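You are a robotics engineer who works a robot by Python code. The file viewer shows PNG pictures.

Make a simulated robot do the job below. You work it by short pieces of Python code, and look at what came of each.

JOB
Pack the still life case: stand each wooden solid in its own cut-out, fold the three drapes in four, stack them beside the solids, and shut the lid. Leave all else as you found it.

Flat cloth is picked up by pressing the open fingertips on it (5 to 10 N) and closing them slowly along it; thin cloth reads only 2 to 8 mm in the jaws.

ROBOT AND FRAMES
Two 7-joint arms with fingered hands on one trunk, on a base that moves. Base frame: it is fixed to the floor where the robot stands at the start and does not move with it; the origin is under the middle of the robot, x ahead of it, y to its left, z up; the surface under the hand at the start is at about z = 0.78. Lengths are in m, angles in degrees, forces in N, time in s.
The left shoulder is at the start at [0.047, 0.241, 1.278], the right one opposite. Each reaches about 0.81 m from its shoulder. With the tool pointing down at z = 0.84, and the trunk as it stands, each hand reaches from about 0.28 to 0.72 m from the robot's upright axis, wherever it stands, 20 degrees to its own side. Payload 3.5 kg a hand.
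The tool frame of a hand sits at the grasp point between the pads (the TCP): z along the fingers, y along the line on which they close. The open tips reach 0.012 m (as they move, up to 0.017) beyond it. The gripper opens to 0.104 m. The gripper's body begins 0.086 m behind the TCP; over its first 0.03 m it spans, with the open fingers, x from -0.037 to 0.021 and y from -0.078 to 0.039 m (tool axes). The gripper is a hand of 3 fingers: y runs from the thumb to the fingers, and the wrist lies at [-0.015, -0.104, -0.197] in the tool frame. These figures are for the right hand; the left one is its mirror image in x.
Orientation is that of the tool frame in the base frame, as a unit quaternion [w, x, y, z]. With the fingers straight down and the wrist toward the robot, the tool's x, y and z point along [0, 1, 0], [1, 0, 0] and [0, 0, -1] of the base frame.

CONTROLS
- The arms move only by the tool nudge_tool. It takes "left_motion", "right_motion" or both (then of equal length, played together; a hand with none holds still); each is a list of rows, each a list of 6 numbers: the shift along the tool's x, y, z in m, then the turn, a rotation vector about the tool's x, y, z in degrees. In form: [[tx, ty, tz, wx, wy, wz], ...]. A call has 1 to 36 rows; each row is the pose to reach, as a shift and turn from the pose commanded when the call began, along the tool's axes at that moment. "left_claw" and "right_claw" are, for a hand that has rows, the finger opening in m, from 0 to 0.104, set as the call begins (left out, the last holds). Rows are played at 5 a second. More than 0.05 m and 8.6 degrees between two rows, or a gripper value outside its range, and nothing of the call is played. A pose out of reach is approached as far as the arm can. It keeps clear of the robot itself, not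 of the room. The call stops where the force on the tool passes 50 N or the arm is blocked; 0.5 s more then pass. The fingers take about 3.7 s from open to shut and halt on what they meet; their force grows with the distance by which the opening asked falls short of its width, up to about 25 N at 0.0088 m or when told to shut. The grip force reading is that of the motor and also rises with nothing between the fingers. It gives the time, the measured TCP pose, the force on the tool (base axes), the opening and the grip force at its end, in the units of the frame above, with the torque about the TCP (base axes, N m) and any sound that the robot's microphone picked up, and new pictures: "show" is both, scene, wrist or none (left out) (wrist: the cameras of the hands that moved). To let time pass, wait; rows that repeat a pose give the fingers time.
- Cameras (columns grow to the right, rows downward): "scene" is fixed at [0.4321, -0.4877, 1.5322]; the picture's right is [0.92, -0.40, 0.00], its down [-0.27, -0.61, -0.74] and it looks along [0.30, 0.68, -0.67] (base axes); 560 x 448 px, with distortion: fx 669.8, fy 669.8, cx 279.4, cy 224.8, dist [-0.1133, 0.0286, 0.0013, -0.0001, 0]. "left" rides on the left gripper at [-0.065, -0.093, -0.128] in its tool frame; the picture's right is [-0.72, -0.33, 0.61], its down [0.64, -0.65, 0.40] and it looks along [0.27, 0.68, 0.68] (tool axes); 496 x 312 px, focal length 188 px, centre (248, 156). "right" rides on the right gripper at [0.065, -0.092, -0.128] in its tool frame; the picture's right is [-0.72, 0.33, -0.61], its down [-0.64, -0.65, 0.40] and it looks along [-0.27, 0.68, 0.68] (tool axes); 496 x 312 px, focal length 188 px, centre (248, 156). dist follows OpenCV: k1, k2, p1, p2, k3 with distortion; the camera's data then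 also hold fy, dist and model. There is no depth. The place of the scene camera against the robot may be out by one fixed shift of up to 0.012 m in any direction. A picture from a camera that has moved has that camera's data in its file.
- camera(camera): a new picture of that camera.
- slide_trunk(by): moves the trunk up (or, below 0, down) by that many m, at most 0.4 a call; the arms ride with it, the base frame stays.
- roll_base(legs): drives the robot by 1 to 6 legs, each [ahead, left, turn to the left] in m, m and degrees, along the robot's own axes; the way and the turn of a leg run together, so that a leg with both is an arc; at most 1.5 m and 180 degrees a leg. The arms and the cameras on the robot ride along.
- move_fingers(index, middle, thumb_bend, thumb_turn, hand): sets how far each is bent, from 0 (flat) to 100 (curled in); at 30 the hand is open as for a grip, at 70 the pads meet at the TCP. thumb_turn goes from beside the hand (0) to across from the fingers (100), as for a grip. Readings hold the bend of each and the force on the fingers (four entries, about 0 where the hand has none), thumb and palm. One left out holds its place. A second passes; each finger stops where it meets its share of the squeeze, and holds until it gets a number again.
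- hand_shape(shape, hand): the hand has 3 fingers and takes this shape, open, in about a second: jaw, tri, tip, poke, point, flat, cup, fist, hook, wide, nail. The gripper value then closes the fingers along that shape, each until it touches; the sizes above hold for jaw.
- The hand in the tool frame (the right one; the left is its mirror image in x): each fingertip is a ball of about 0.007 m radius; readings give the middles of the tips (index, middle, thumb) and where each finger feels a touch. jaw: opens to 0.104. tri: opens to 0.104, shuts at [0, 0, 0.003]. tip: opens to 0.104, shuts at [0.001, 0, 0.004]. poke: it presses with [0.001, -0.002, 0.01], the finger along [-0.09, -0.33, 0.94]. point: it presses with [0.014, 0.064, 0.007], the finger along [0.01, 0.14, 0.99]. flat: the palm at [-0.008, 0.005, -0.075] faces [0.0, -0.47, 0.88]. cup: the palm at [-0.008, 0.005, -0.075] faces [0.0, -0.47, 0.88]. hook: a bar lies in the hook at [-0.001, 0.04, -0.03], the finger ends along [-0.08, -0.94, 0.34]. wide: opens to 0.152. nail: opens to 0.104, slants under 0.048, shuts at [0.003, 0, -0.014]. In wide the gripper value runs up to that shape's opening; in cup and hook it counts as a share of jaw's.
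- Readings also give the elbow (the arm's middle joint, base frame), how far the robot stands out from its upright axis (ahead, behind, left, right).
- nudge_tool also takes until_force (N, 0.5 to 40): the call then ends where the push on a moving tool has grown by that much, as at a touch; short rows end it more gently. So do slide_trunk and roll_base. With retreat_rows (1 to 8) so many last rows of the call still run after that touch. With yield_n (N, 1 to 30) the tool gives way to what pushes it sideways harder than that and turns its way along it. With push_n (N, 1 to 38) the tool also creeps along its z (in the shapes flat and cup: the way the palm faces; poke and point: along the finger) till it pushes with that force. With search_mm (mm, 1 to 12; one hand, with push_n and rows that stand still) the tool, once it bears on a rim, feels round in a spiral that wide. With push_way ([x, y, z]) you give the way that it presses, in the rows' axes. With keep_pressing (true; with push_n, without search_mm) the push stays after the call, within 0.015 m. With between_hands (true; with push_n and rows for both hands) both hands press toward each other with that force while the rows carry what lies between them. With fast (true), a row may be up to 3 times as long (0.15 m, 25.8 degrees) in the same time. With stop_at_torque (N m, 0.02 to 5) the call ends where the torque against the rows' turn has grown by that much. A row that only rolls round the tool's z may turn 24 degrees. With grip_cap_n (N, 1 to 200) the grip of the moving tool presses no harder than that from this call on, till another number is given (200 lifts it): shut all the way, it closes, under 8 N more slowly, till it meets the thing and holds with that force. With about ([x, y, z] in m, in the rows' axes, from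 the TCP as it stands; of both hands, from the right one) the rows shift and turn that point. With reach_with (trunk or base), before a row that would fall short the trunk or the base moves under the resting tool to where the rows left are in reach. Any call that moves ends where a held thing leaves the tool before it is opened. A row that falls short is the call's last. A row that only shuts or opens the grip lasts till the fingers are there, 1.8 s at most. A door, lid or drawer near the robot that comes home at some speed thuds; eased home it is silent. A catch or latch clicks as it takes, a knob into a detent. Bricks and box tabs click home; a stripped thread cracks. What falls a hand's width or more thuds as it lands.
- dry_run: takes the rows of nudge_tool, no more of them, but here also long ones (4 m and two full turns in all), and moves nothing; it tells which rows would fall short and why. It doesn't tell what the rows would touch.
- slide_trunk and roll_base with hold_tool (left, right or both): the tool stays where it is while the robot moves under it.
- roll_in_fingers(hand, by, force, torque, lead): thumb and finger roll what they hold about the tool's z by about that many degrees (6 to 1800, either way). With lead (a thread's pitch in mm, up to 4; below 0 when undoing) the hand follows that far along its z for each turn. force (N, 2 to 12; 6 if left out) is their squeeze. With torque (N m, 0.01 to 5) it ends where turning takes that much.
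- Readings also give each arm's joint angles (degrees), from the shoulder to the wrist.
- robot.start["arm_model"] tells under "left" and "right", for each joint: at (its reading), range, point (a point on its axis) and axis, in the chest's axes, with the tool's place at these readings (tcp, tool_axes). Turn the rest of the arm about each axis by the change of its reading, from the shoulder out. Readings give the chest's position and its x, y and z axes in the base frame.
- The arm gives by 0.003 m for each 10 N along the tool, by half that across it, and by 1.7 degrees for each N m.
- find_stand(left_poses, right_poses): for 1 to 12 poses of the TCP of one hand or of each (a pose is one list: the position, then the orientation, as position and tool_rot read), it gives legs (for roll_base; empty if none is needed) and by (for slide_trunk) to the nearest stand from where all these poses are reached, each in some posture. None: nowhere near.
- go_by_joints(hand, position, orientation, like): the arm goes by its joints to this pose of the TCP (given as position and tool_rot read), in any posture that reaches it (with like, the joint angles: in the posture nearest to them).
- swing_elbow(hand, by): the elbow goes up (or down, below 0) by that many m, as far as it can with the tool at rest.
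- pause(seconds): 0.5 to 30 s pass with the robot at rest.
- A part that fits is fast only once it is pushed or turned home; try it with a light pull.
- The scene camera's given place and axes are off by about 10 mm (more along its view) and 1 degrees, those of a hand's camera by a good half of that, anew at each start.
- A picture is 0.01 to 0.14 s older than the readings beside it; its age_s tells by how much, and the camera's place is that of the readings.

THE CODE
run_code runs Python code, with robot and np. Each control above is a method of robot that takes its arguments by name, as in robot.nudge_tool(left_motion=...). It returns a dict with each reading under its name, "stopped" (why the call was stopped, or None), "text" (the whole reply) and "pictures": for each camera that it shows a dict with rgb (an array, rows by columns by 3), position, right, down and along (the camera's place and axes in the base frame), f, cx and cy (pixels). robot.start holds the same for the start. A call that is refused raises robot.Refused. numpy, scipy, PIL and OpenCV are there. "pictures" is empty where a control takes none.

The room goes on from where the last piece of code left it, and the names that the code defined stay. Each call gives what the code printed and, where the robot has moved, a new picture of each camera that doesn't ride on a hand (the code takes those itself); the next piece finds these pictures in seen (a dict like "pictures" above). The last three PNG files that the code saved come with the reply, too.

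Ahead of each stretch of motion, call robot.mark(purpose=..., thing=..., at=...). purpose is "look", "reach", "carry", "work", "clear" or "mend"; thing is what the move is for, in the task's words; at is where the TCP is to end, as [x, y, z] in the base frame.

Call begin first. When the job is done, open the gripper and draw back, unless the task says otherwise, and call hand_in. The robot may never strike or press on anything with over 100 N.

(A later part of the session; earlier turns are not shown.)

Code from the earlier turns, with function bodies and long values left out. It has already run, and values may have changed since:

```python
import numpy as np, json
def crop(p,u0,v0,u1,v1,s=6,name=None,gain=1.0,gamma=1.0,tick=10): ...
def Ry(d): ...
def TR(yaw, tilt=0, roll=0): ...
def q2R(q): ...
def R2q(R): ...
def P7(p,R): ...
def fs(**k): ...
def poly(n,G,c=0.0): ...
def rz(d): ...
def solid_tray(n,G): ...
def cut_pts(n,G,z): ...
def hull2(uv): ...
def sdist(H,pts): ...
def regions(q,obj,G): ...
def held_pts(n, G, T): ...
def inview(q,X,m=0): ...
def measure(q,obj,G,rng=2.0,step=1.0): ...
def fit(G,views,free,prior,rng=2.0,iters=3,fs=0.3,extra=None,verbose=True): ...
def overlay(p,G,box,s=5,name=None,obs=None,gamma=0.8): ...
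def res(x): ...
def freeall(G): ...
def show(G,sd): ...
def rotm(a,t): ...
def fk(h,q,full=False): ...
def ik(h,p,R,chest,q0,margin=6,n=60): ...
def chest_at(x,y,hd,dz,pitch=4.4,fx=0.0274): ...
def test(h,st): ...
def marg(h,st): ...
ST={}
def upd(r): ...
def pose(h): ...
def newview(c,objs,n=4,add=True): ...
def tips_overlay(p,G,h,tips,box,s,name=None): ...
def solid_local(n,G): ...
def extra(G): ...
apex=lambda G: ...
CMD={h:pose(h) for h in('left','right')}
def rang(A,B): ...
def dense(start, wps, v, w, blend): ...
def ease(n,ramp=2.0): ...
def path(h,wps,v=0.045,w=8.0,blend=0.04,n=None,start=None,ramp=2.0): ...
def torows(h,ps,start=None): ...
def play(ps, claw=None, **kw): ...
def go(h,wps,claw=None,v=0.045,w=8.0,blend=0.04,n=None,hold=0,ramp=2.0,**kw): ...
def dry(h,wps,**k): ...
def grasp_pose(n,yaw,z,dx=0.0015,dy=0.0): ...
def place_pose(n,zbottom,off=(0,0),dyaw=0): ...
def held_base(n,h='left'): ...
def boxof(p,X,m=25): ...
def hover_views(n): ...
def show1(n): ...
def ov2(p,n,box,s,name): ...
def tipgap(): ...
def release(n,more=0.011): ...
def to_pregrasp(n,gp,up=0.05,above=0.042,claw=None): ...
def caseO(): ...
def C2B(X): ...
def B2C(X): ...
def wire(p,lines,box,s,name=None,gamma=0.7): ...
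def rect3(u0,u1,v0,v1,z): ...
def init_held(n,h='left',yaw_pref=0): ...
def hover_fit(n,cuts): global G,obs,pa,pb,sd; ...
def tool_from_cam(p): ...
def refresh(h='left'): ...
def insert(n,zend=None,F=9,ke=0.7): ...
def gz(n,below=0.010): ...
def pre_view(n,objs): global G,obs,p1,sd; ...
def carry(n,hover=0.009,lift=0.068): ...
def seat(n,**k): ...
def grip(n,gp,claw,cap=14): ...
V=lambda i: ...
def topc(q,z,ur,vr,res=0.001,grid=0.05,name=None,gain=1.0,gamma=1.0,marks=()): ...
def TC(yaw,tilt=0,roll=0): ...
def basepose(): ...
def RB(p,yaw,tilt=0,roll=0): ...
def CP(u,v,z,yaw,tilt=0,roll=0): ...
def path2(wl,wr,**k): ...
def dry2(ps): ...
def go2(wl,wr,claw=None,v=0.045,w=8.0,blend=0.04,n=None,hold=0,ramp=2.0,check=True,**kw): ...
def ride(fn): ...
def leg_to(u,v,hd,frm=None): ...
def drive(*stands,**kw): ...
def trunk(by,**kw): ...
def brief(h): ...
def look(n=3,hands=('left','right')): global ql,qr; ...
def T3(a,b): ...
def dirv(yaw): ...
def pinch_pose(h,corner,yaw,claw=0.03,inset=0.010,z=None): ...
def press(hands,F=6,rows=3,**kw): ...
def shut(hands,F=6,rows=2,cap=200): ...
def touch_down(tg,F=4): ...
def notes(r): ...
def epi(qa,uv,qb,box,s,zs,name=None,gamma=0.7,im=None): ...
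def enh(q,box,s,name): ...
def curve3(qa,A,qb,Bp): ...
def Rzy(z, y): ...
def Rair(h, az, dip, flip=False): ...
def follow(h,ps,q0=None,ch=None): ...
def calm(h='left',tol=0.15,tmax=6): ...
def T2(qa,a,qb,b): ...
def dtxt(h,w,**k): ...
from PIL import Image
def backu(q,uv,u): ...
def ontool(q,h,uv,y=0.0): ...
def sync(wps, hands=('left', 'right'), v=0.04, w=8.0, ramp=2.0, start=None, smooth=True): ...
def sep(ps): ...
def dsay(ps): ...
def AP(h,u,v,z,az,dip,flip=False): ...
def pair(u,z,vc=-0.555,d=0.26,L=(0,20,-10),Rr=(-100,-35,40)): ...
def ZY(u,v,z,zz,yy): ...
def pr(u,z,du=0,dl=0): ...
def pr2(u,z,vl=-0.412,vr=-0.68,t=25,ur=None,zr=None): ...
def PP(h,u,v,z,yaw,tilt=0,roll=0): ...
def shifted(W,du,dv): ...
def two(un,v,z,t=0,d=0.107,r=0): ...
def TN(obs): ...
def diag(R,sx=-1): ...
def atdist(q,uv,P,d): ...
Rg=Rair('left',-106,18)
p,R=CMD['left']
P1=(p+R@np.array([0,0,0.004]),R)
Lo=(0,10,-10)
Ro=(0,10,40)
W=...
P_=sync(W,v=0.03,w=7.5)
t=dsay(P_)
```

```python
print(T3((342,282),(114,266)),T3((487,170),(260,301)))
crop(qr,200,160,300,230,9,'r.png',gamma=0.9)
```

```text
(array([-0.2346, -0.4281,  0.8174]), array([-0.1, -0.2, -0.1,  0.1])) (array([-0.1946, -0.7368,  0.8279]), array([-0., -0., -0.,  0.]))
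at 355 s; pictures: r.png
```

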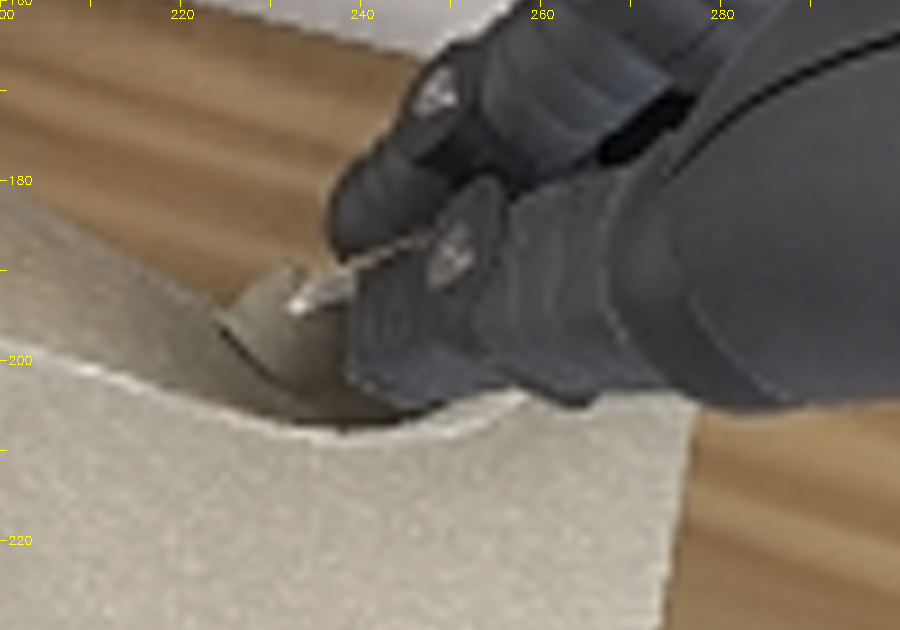

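```python
def pb(u,z,t=10,vc=-0.567,d=0.272,rr=42,ur=None,zr=None): return (CP(u,vc+d/2,z,0,t,-10),CP(u if ur is None else ur,vc-d/2,z if zr is None else zr,0,t,rr))
W=[pb(-0.208,1.085),pb(-0.168,1.06),pb(-0.08,0.985),pb(-0.005,0.915,12),pb(-0.06,0.905,15,-0.57),pb(-0.125,0.885,20,-0.574,rr=46),pb(-0.165,0.85,24,-0.577,rr=50)]
P_=sync(W,v=0.024); t=dsay(P_); print(t,len(P_['left']))
if t=='OK':
    robot.mark(purpose='work',thing='beige drape',at=W[-1][1][0].tolist())
    play(P_)
    calm('left'); look(4)
    crop(ql,0,0,496,312,2.4,'l.png',tick=50,gamma=1.1)
    crop(qr,0,0,496,312,2.4,'r.png',tick=50,gamma=0.9)
    a=topc(ql,0.783,(-0.3,0.0),(-0.8,-0.34),0.0006,0.05,None,gamma=1.1);b=topc(qr,0.783,(-0.3,0.0),(-0.8,-0.34),0.0006,0.05,None,gamma=0.9)
    Image.fromarray(np.vstack([a,b])).save('t.png')
```

```text
OK 23
left t=359.8 uvz=[-0.166  -0.4421  0.8497] yaw=0.1 err=[-1.1 -1.  -0.3]/0.2 F=[0.5, 0.4, 0.0] w=0.0000 g=7.7 ff=[0.1, 0.0, 0.0, 0.1, 0.0, 0.1] stop=
right t=359.8 uvz=[-0.1667 -0.7136  0.8487] yaw=0.1 err=[-1.7 -0.3 -1.3]/0.4 F=[-1.7, 3.4, 2.8] w=0.0000 g=8.2 ff=[0.1, 0.1, 0.0, 0.0, 0.0, 0.1] stop=
at 360 s; pictures: scene, l.png, r.png, t.png
```

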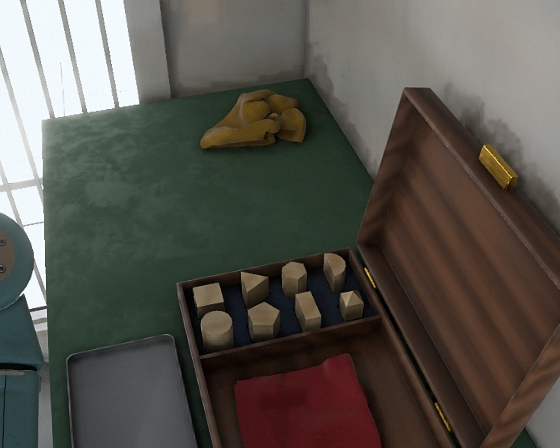

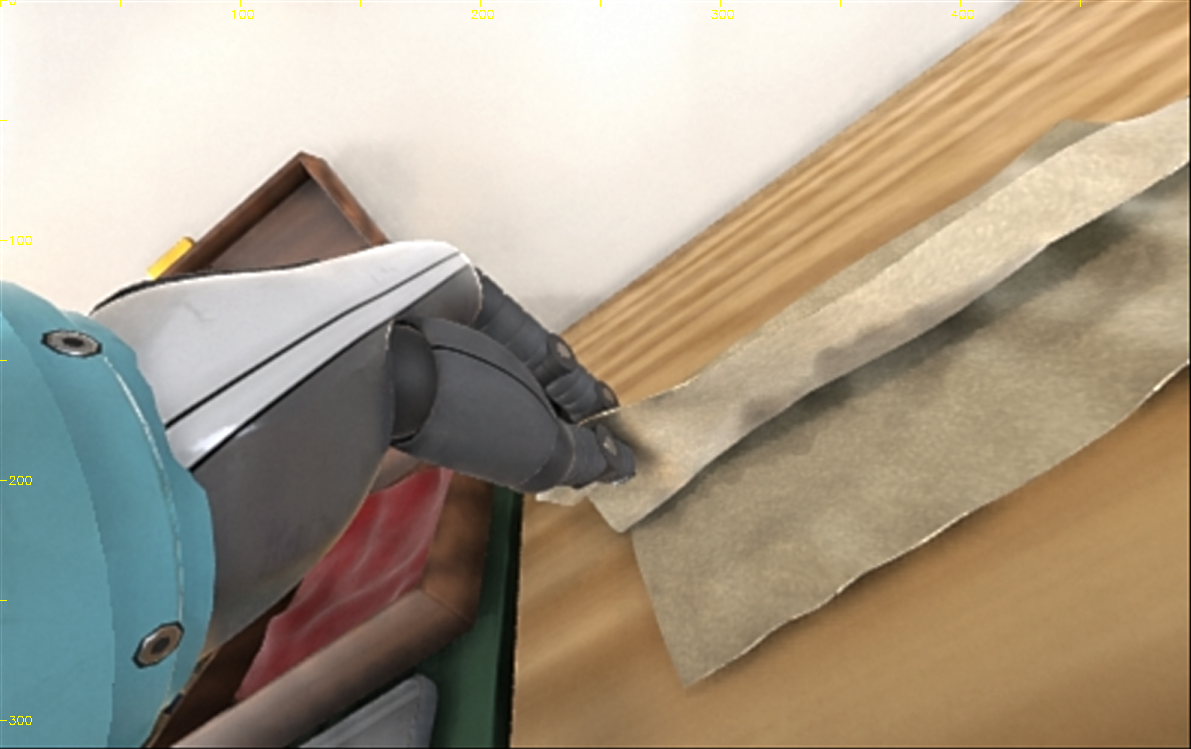

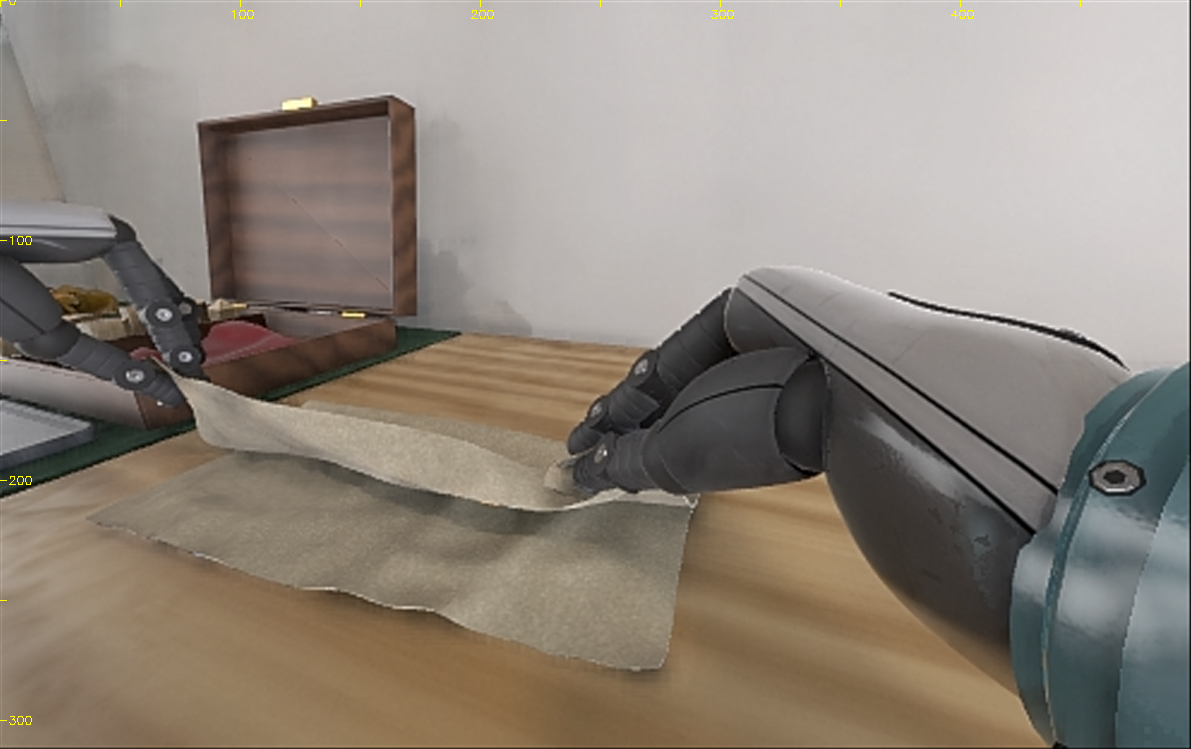

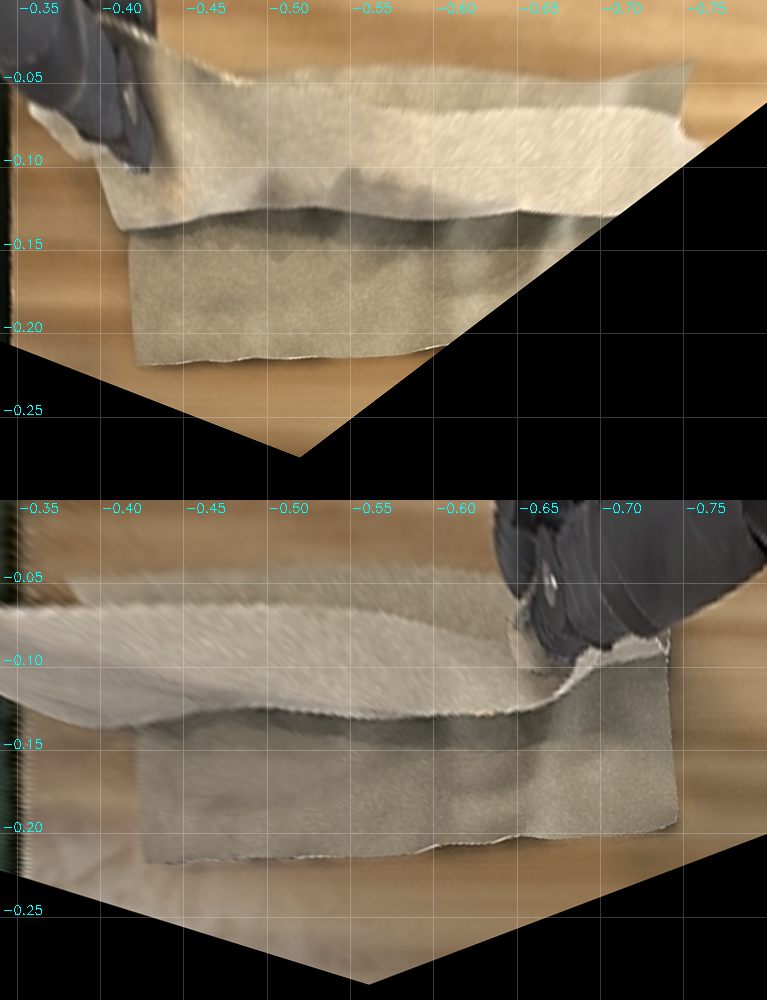

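```python
W=[pb(-0.19,0.828,26,-0.581,0.275,rr=50,ur=-0.183),pb(-0.204,0.803,28,-0.583,0.276,rr=50,ur=-0.193,zr=0.806)]
P_=sync(W,v=0.016); t=dsay(P_); print(t)
R=W[-1][1][1]; print('R cam/wrist z',[(W[-1][1][0]+R@np.array(x))[2].round(3) for x in([0.065,-0.092,-0.128],[-0.015,-0.104,-0.197],[-0.037,-0.06,-0.086],[-0.011,0.007,0.004],[0,-0.02,0.003])])
if t=='OK':
    play(P_)
    calm('left'); look(4)
    crop(qr,0,100,340,312,3.4,'r.png',tick=50,gamma=0.9)
    a=topc(ql,0.786,(-0.28,0.0),(-0.8,-0.34),0.0006,0.05,None,gamma=1.1);b=topc(qr,0.786,(-0.28,0.0),(-0.8,-0.34),0.0006,0.05,None,gamma=0.9)
    Image.fromarray(np.vstack([a,b])).save('t.png')
```

```text
OK
R cam/wrist z [np.float64(0.879), np.float64(0.859), np.float64(0.802), np.float64(0.8), np.float64(0.795)]
left t=361.7 uvz=[-0.2052 -0.4465  0.8024] yaw=0.3 err=[-1.4 -1.3 -0.6]/0.3 F=[1.4, 0.1, 0.0] w=0.0000 g=8.3 ff=[0.0, 0.0, 0.0, 0.0, 0.0, 0.1] stop=
right t=361.7 uvz=[-0.1947 -0.7217  0.8046] yaw=0.0 err=[-1.8 -0.4 -1.4]/0.1 F=[-1.4, 3.3, 3.3] w=0.0000 g=7.9 ff=[0.0, 0.0, 0.0, 0.0, 0.0, 0.0] stop=
at 362 s; pictures: scene, r.png, t.png
```

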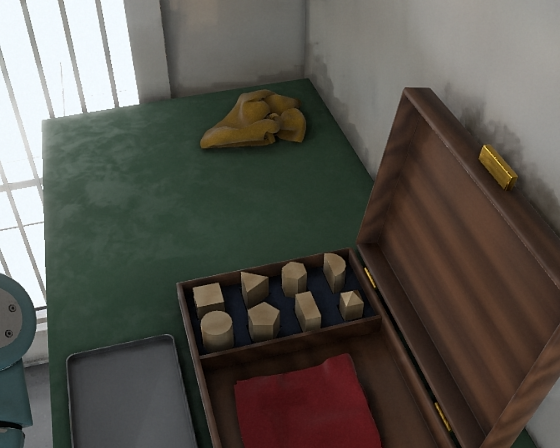

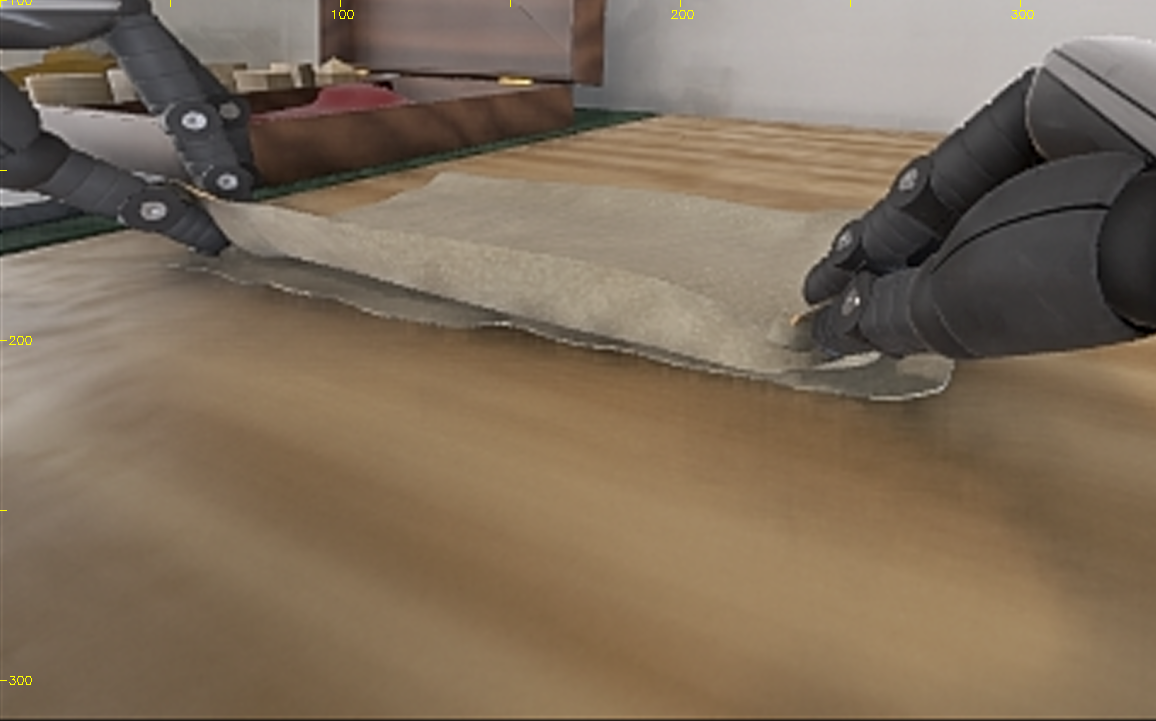

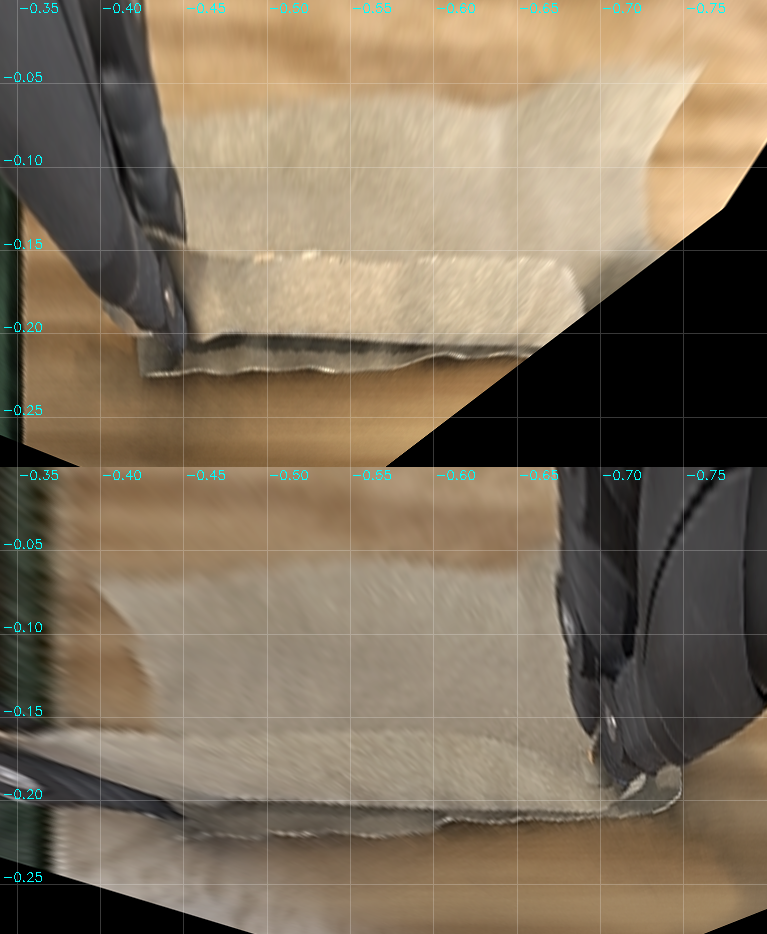

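```python
print(ST['left_joint angles'],ST['right_joint angles'])
o,hd=basepose(); b0=B2C(o)
W1=(CP(-0.232,-0.443,0.818,0,25,-10),CP(-0.208,-0.745,0.826,0,24,46))
W2=(CP(-0.235,-0.45,0.875,-25,10,-5),CP(-0.22,-0.73,0.88,-25,5,30))
def same(un,v,z,t=0,d=0.107,r=0,tr=0,far='left'):
    ul,ur=(un+d,un) if far=='left' else (un,un+d)
    return (PP('left',ul,v,z,-90,t,r),PP('right',ur,v,z,-90,t+tr,r))
for far in('left','right'):
    W=[W1,W2,same(-0.195,-0.585,0.875,far=far),same(-0.195,-0.585,0.792,far=far),same(-0.195,-0.585,0.99,far=far)]
    P_=sync(W,v=0.06,w=12); print(far,dsay(P_)[:200],follow('right',P_['right']))
    for bv in(-0.165,-0.13,-0.2):
      for tr in(0,-15):
        un=-0.072
        W=[W2,same(-0.195,-0.585,0.9,far=far)]+shifted([same(un-0.008,-0.105,0.97,r=3,tr=tr,far=far),same(un,-0.13,0.912,r=8,tr=tr,far=far),same(un,-0.25,0.815,-10,r=8,tr=tr,far=far)],-0.578-b0[0],bv-b0[1])
        print('  case',bv,tr,dsay(sync(W,v=0.06,w=12))[:170])
```

```text
[77.6, 37.0, -123.5, 127.3, -20.9, -86.3, 122.5] [4.6, 52.1, -33.0, 108.4, -155.8, -6.7, -121.6]
left right hand would fall short: row 5, 6, 7, 8, 9, 10, 11, 12, 13, 14, 15, 16, 17 (row 5: joint 4, 5 at its end (1 is at the shoulder (array([ 121.,   -5., -110.,   81.,  -72.,  110.,  -12.]), 669)
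  case -0.165 0 left hand would fall short: row 18 (row 18: the arm is stretched; short by 0.012 m and 1.0 degrees; the last pose is in reach with | right hand would fall short: row 4, 5
  case -0.165 -15 left hand would fall short: row 18 (row 18: the arm is stretched; short by 0.012 m and 1.0 degrees; the last pose is in reach with | right hand would fall short: row 4, 5
  case -0.13 0 left hand would fall short: row 17, 18 (row 17: the arm is stretched; short by 0.022 m and 2.0 degrees; the last pose is in reach  | right hand would fall short: row 5, 6
  case -0.13 -15 left hand would fall short: row 17, 18 (row 17: the arm is stretched; short by 0.022 m and 2.0 degrees; the last pose is in reach  | right hand would fall short: row 5, 6
  case -0.2 0 right hand would fall short: row 5, 6, 7, 8, 9, 10, 11, 12, 13, 14, 15, 16, 17, 18, 19 (row 5: joint 4, 5 at its end (1 is at the 
  case -0.2 -15 right hand would fall short: row 5, 6, 7, 8, 9, 10, 11, 12, 13, 14, 15, 16, 17, 18, 19 (row 5: joint 4, 5 at its end (1 is at the 
right right hand would fall short: row 5, 6, 7, 8, 9, 10, 11, 12, 13, 14, 15, 16, 17 (row 5: joint 4, 5 at its end (1 is at the shoulder (array([ -63.,  143.,   96.,  112., -102.,  112.,  -19.]), 248)
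  case -0.165 0 right hand would fall short: row 4, 5, 6, 7, 8, 9, 10, 11, 12, 13, 14, 15, 16, 17, 18 (row 4: joint 4, 5 at its end (1 is at the s
  case -0.165 -15 right hand would fall short: row 4, 5, 6, 7, 8, 9, 10, 11, 12, 13, 14, 15, 16, 17, 18 (row 4: joint 4, 5 at its end (1 is at the s
  case -0.13 0 right hand would fall short: row 4, 5, 6, 7, 8, 9, 10, 11, 12, 13, 14, 15, 16, 17, 18 (row 4: joint 4, 5 at its end (1 is at the s
  case -0.13 -15 right hand would fall short: row 4, 5, 6, 7, 8, 9, 10, 11, 12, 13, 14, 15, 16, 17, 18 (row 4: joint 4, 5 at its end (1 is at the s
  case -0.2 0 right hand would fall short: row 4, 5, 6, 7, 8, 9, 10, 11, 12, 13, 14, 15, 16, 17, 18, 19 (row 4: joint 4, 5 at its end (1 is at t
  case -0.2 -15 right hand would fall short: row 4, 5, 6, 7, 8, 9, 10, 11, 12, 13, 14, 15, 16, 17, 18, 19 (row 4: joint 4, 5 at its end (1 is at t
at 362 s; pictures: scene
```

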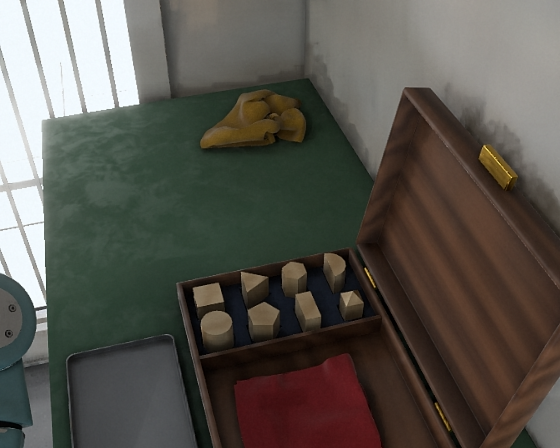

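```python
print(B2C(np.array(ST['right_elbow'])).round(3))
Lw=[CP(-0.232,-0.443,0.818,0,25,-10),CP(-0.24,-0.44,0.86,-8,18,-8),CP(-0.235,-0.45,0.89,-25,10,-5),CP(-0.225,-0.465,0.90,-40,6,-3),CP(-0.215,-0.48,0.90,-55,3,0),CP(-0.21,-0.51,0.895,-70,0,0),CP(-0.205,-0.565,0.885,-88,0,0)]
for r1,r2 in(((0,10,40),(-45,-10,35)),((0,0,40),(-40,-15,40)),((-10,-10,45),(-45,-25,45))):
    Rw=[CP(-0.208,-0.745,0.826,0,24,46),CP(-0.2,-0.76,0.90,*r1),CP(-0.17,-0.76,0.95,*r2),CP(-0.15,-0.745,0.95,-100,-28,30),CP(-0.14,-0.72,0.93,-155,-32,-5),CP(-0.125,-0.67,0.91,-210,-20,-22),CP(-0.10,-0.595,0.885,-268,0,0)]
    W=list(zip(Lw,Rw)); P_=sync(W,v=0.04,w=9.5); print(len(P_['left']),dsay(sync(W,v=0.06,w=14))[:250],follow('right',P_['right']))
```

```text
[-0.561 -1.024  0.958]
34 right hand would fall short: row 16 (row 16: joint 3, 5 at its end (1 is at the shoulder); short by 0.009 m and 240.0 degrees; ano (array([ 88.,  24., -85.,  72., -72.,  62., 129.]), 0)
34 right hand would fall short: row 16 (row 16: joint 5 at its end (1 is at the shoulder); short by 0.01 m and 242.0 degrees; another (array([ 88.,  24., -85.,  72., -72.,  62., 129.]), 0)
34 right hand would fall short: row 16 (row 16: joint 5 at its end (1 is at the shoulder); short by 0.01 m and 242.0 degrees; another (array([ 89.,  24., -86.,  72., -71.,  61., 128.]), 0)
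at 362 s; pictures: scene
```

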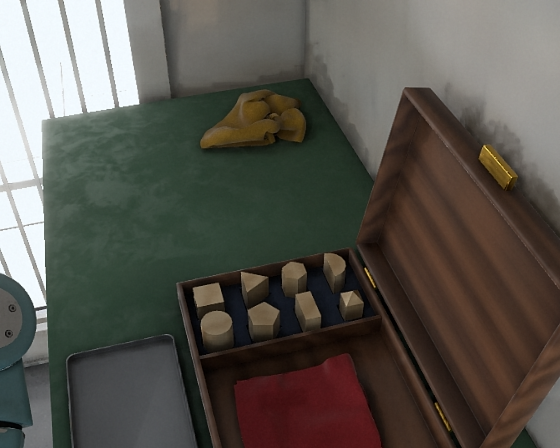

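```python
Rw=[CP(-0.208,-0.745,0.826,0,24,46),CP(-0.2,-0.76,0.90,0,10,40),CP(-0.17,-0.76,0.95,-45,-10,35),CP(-0.15,-0.745,0.95,-100,-28,30),CP(-0.14,-0.72,0.93,-155,-32,-5),CP(-0.125,-0.67,0.91,-210,-20,-22),CP(-0.10,-0.595,0.885,-268,0,0)]
W=list(zip(Lw,Rw))
P_=sync(W[:4],v=0.024,w=8.4); P_={h:[CMD[h]]*3+p for h,p in P_.items()}; t=dsay(P_); print(t,len(P_['left']))
if t=='OK':
    robot.mark(purpose='clear',thing='beige drape',at=W[3][1][0].tolist())
    play(P_,{'left':0.024,'right':0.024})
    look(4)
    crop(ql,0,0,496,312,2.4,'l.png',tick=50,gamma=1.1)
    crop(qr,0,0,496,312,2.4,'r.png',tick=50,gamma=0.9)
    a=topc(ql,0.786,(-0.28,0.0),(-0.8,-0.34),0.0006,0.05,None,gamma=1.1);b=topc(qr,0.786,(-0.28,0.0),(-0.8,-0.34),0.0006,0.05,None,gamma=0.9)
    Image.fromarray(np.vstack([a,b])).save('t.png'); print(ST['right_joint angles'])
```

```text
OK 23
left t=367.9 uvz=[-0.2261 -0.4665  0.8993] yaw=-39.7 err=[-1.3 -1.3 -0.7]/0.4 F=[0.9, -0.3, -0.3] w=0.0256 g=0.1 ff=[0.1, 0.0, 0.0, 0.1, 0.1, 0.1] stop=
right t=367.9 uvz=[-0.1522 -0.7455  0.9488] yaw=-100.0 err=[-2.2 -0.2 -1.2]/0.2 F=[-1.1, 1.0, 3.3] w=0.0233 g=0.0 ff=[0.0, 0.0, 0.0, 0.1, 0.0, 0.0] stop=
[77.4, 40.7, -67.6, 124.5, -126.4, 115.8, 6.6]
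at 368 s; pictures: scene, l.png, r.png, t.png
```

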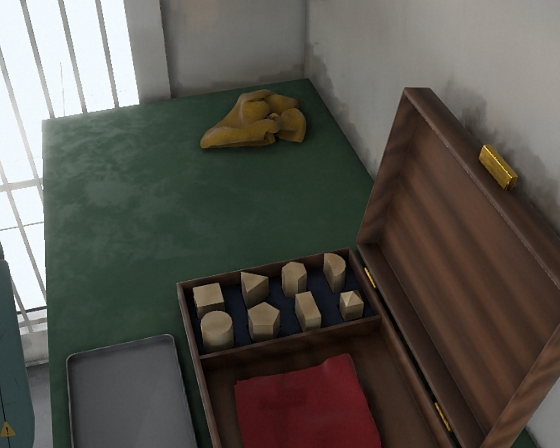

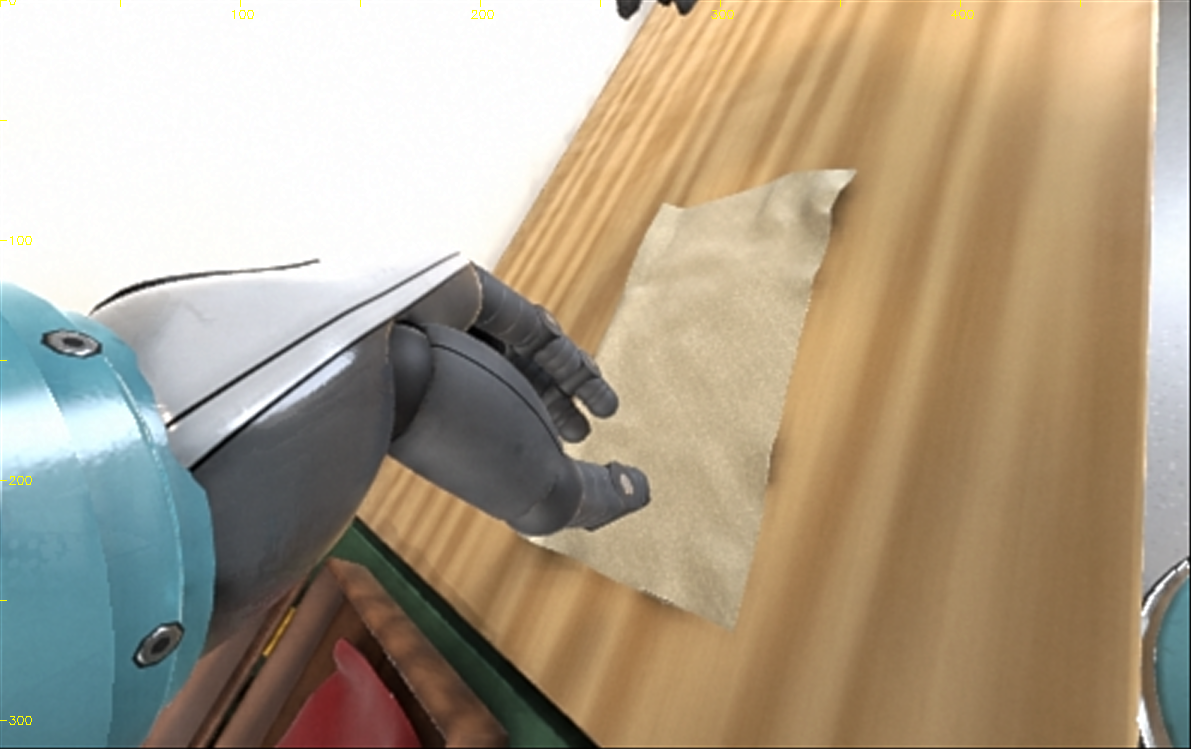

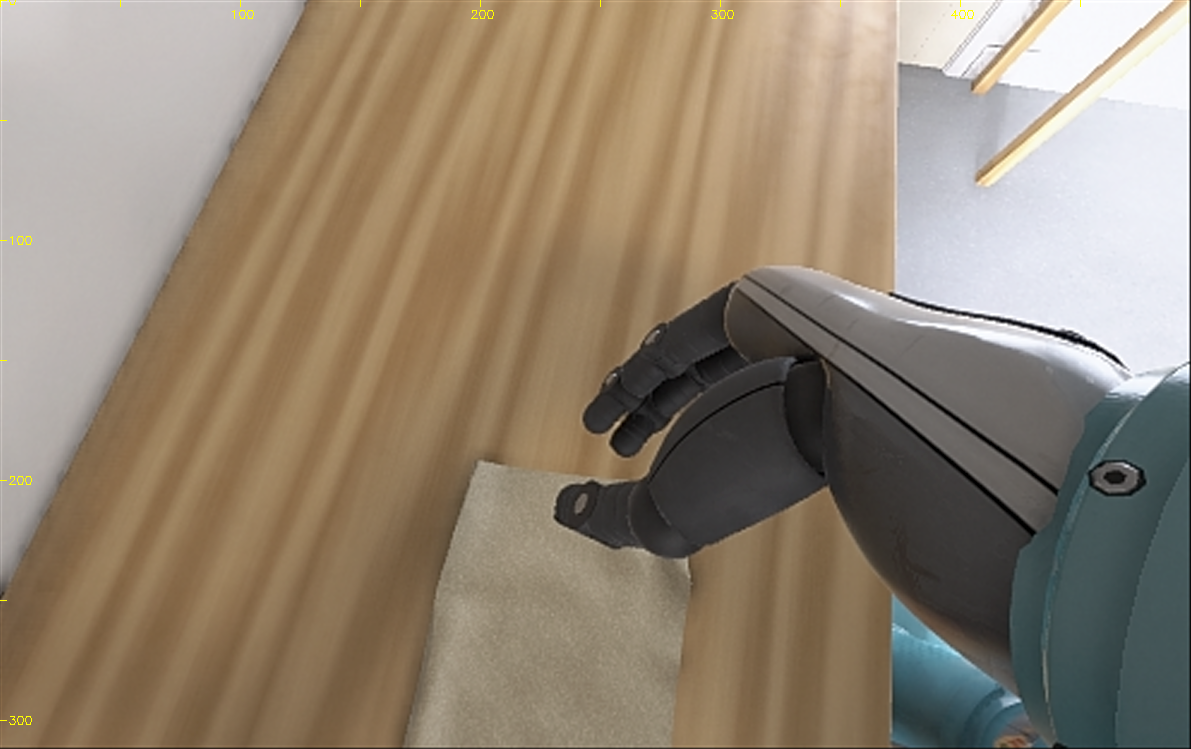

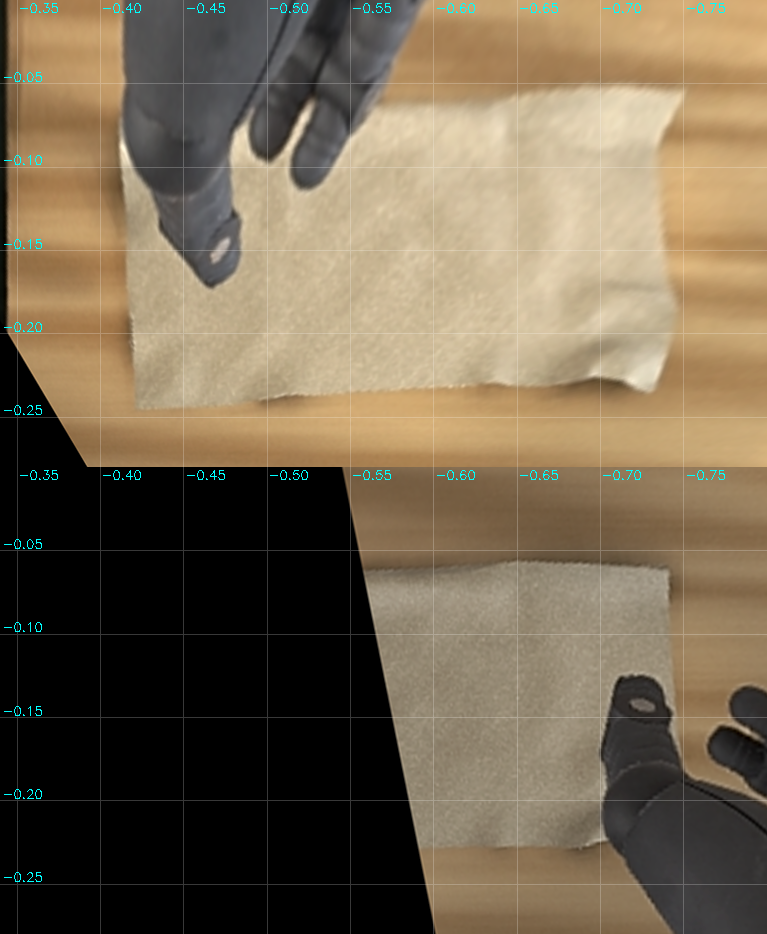

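```python
def mid(z): return (PP('left',-0.196,-0.5825,z,-87),PP('right',-0.088,-0.577,z,93))
W=list(zip(Lw,Rw))[4:6]+[(CP(-0.2,-0.572,0.868,-86,0,0),CP(-0.093,-0.592,0.868,-265,0,0))]
P_=sync(W,v=0.035,w=8.4); t=dsay(P_); print(t,len(P_['left']))
if t=='OK':
    robot.mark(purpose='reach',thing='beige drape',at=mid(0.793)[1][0].tolist())
    W2=W+[mid(0.83),mid(0.797)]
    P_=sync(W2,v=0.03,w=8.4); t=dsay(P_); print(t,len(P_['left']),max(np.linalg.norm(r[3:]) for r in torows('right',P_['right'])))
    if t=='OK':
        play(P_,{'left':0.064,'right':0.064})
        robot.mark(purpose='work',thing='beige drape',at=mid(0.793)[1][0].tolist())
        press(['left','right'],F=6,rows=4)
```

```text
OK 22
OK 25 160.62092651858478
left t=373.5 uvz=[-0.199  -0.5837  0.796 ] yaw=-86.8 err=[-1.1 -0.9 -1. ]/0.3 F=[0.9, 0.3, 0.7] w=0.0612 g=0.0 ff=[0.1, 0.0, 0.0, 0.0, 0.0, 0.0] stop=
right t=373.5 uvz=[-0.0912 -0.5779  0.795 ] yaw=92.8 err=[-1.3 -0.6 -2. ]/0.4 F=[0.2, 0.1, 0.6] w=0.0655 g=0.1 ff=[0.0, 0.0, 0.1, 0.1, 0.0, 0.1] stop=
left t=374.8 uvz=[-0.1986 -0.5842  0.7925] yaw=-86.8 err=[0. 0. 0.]/0.0 F=[1.1, 1.6, 7.2] w=0.0635 g=0.0 ff=[0.1, 0.1, 0.1, 0.1, 0.1, 0.0] stop=
right t=374.8 uvz=[-0.0913 -0.5775  0.7924] yaw=92.8 err=[0. 0. 0.]/0.0 F=[-0.2, -0.6, 6.5] w=0.0643 g=0.1 ff=[0.1, 0.1, 0.0, 0.1, 0.0, 0.0] stop=
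at 375 s; pictures: scene
```

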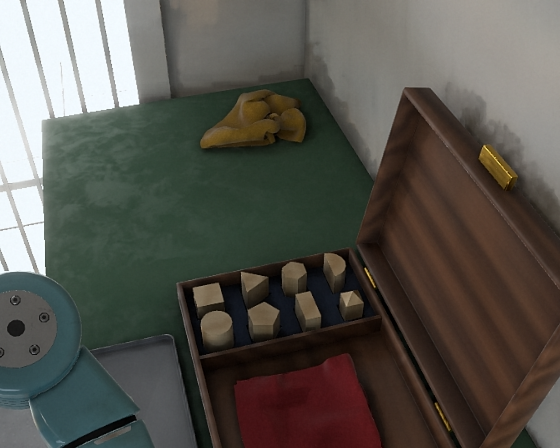

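```python
shut(['left','right'],F=5,rows=2,cap=7.8)
look(4)
print(ST['left_fingertips'],ST['right_fingertips'])
crop(ql,120,60,420,312,3.5,'l.png',tick=50,gamma=1.1)
crop(qr,0,40,340,312,3.2,'r.png',tick=50,gamma=0.9)
a=topc(ql,0.786,(-0.28,0.0),(-0.8,-0.34),0.0006,0.05,None,gamma=1.1);b=topc(qr,0.786,(-0.28,0.0),(-0.8,-0.34),0.0006,0.05,None,gamma=0.9)
Image.fromarray(np.vstack([a,b])).save('t.png')
```

```text
left t=378.4 uvz=[-0.1991 -0.5837  0.7932] yaw=-86.8 err=[0. 0. 0.]/0.0 F=[0.5, 0.8, 4.9] w=0.0000 g=7.3 ff=[0.1, 0.1, 0.0, 0.1, 0.0, 0.0] stop=
right t=378.4 uvz=[-0.0918 -0.5774  0.7939] yaw=92.9 err=[0. 0. 0.]/0.0 F=[0.2, 0.4, 3.6] w=0.0000 g=7.8 ff=[0.0, 0.0, 0.0, 0.0, 0.1, 0.0] stop=
[[-0.007, 0.0026, 0.0042], [0.0108, 0.0025, 0.0038], [0.0001, -0.0119, 0.003]] [[0.0062, 0.0039, 0.0045], [-0.0109, 0.003, 0.005], [-0.0008, -0.012, 0.0034]]
at 379 s; pictures: scene, l.png, r.png, t.png
```

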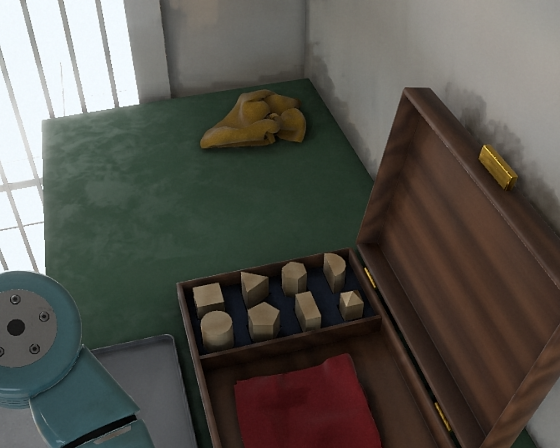

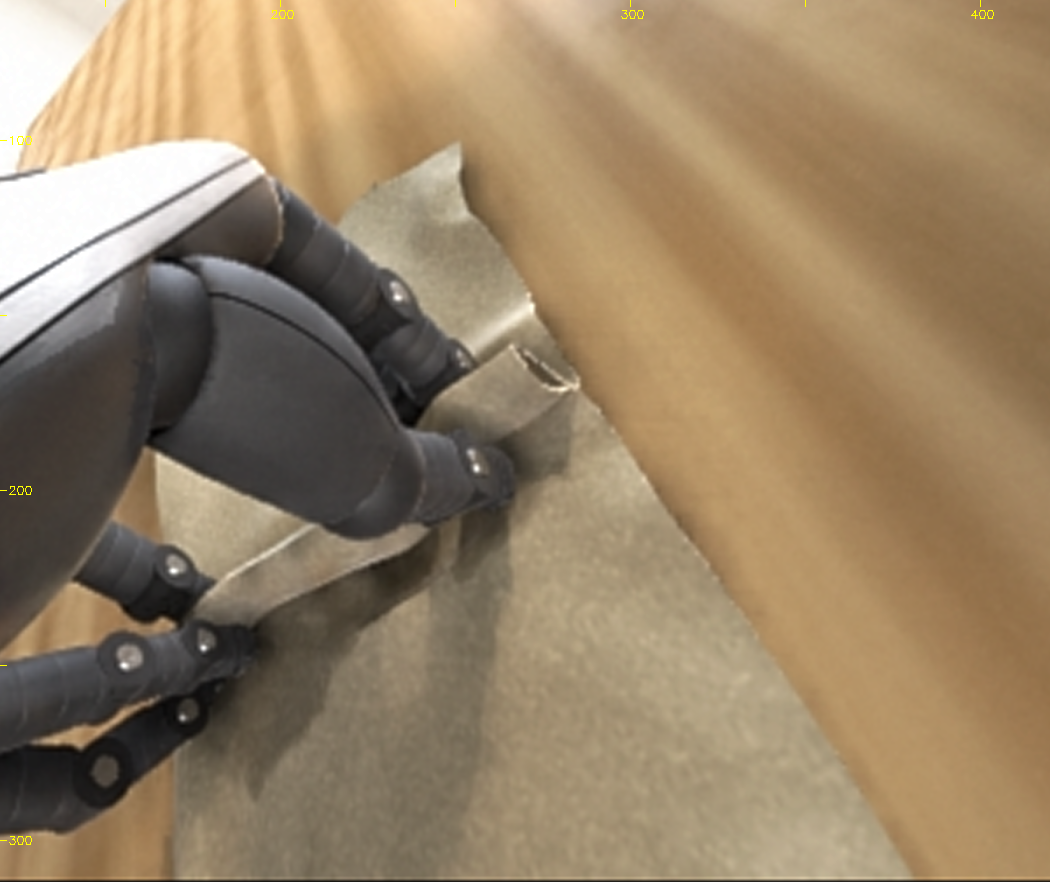

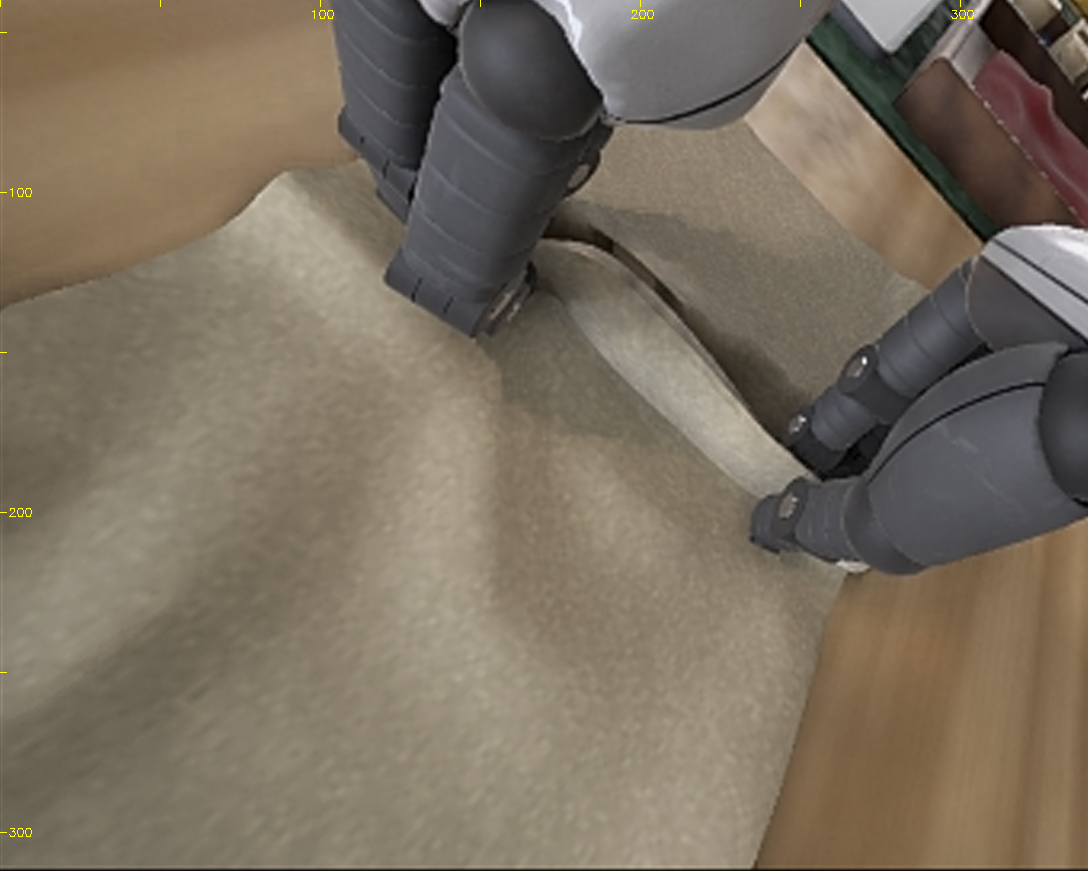

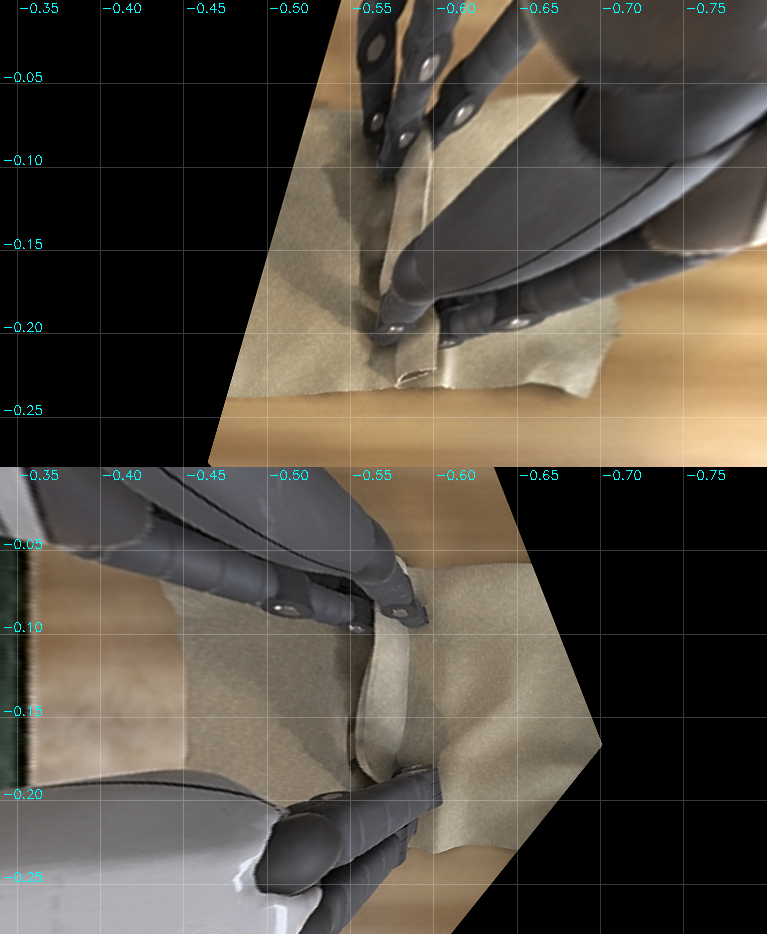

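```python
W=[(PP('left',-0.197,-0.582,0.85,-88),PP('right',-0.0905,-0.577,0.85,92)),two(-0.193,-0.545,1.0,d=0.105)]
P_=sync(W,v=0.024); t=dsay(P_); print(t,len(P_['left']))
if t=='OK':
    robot.mark(purpose='work',thing='beige drape',at=W[-1][1][0].tolist())
    play(P_)
    calm('left'); look(3)
    crop(ql,120,60,420,312,3.5,'l.png',tick=50,gamma=1.1)
    crop(qr,0,40,340,312,3.2,'r.png',tick=50,gamma=0.9)
```

```text
OK 11
left t=381.1 uvz=[-0.1946 -0.5438  0.9971] yaw=-90.3 err=[ 0.6  1.1 -2.9]/0.5 F=[1.0, 0.1, -0.1] w=0.0000 g=7.6 ff=[0.0, 0.0, 0.1, 0.1, 0.1, 0.0] stop=
right t=381.1 uvz=[-0.0905 -0.5463  0.9971] yaw=90.3 err=[-0.6 -1.2 -2.9]/0.3 F=[0.0, 0.0, -0.1] w=0.0000 g=8.1 ff=[0.1, 0.0, 0.1, 0.1, 0.0, 0.1] stop=
at 382 s; pictures: scene, l.png, r.png
```

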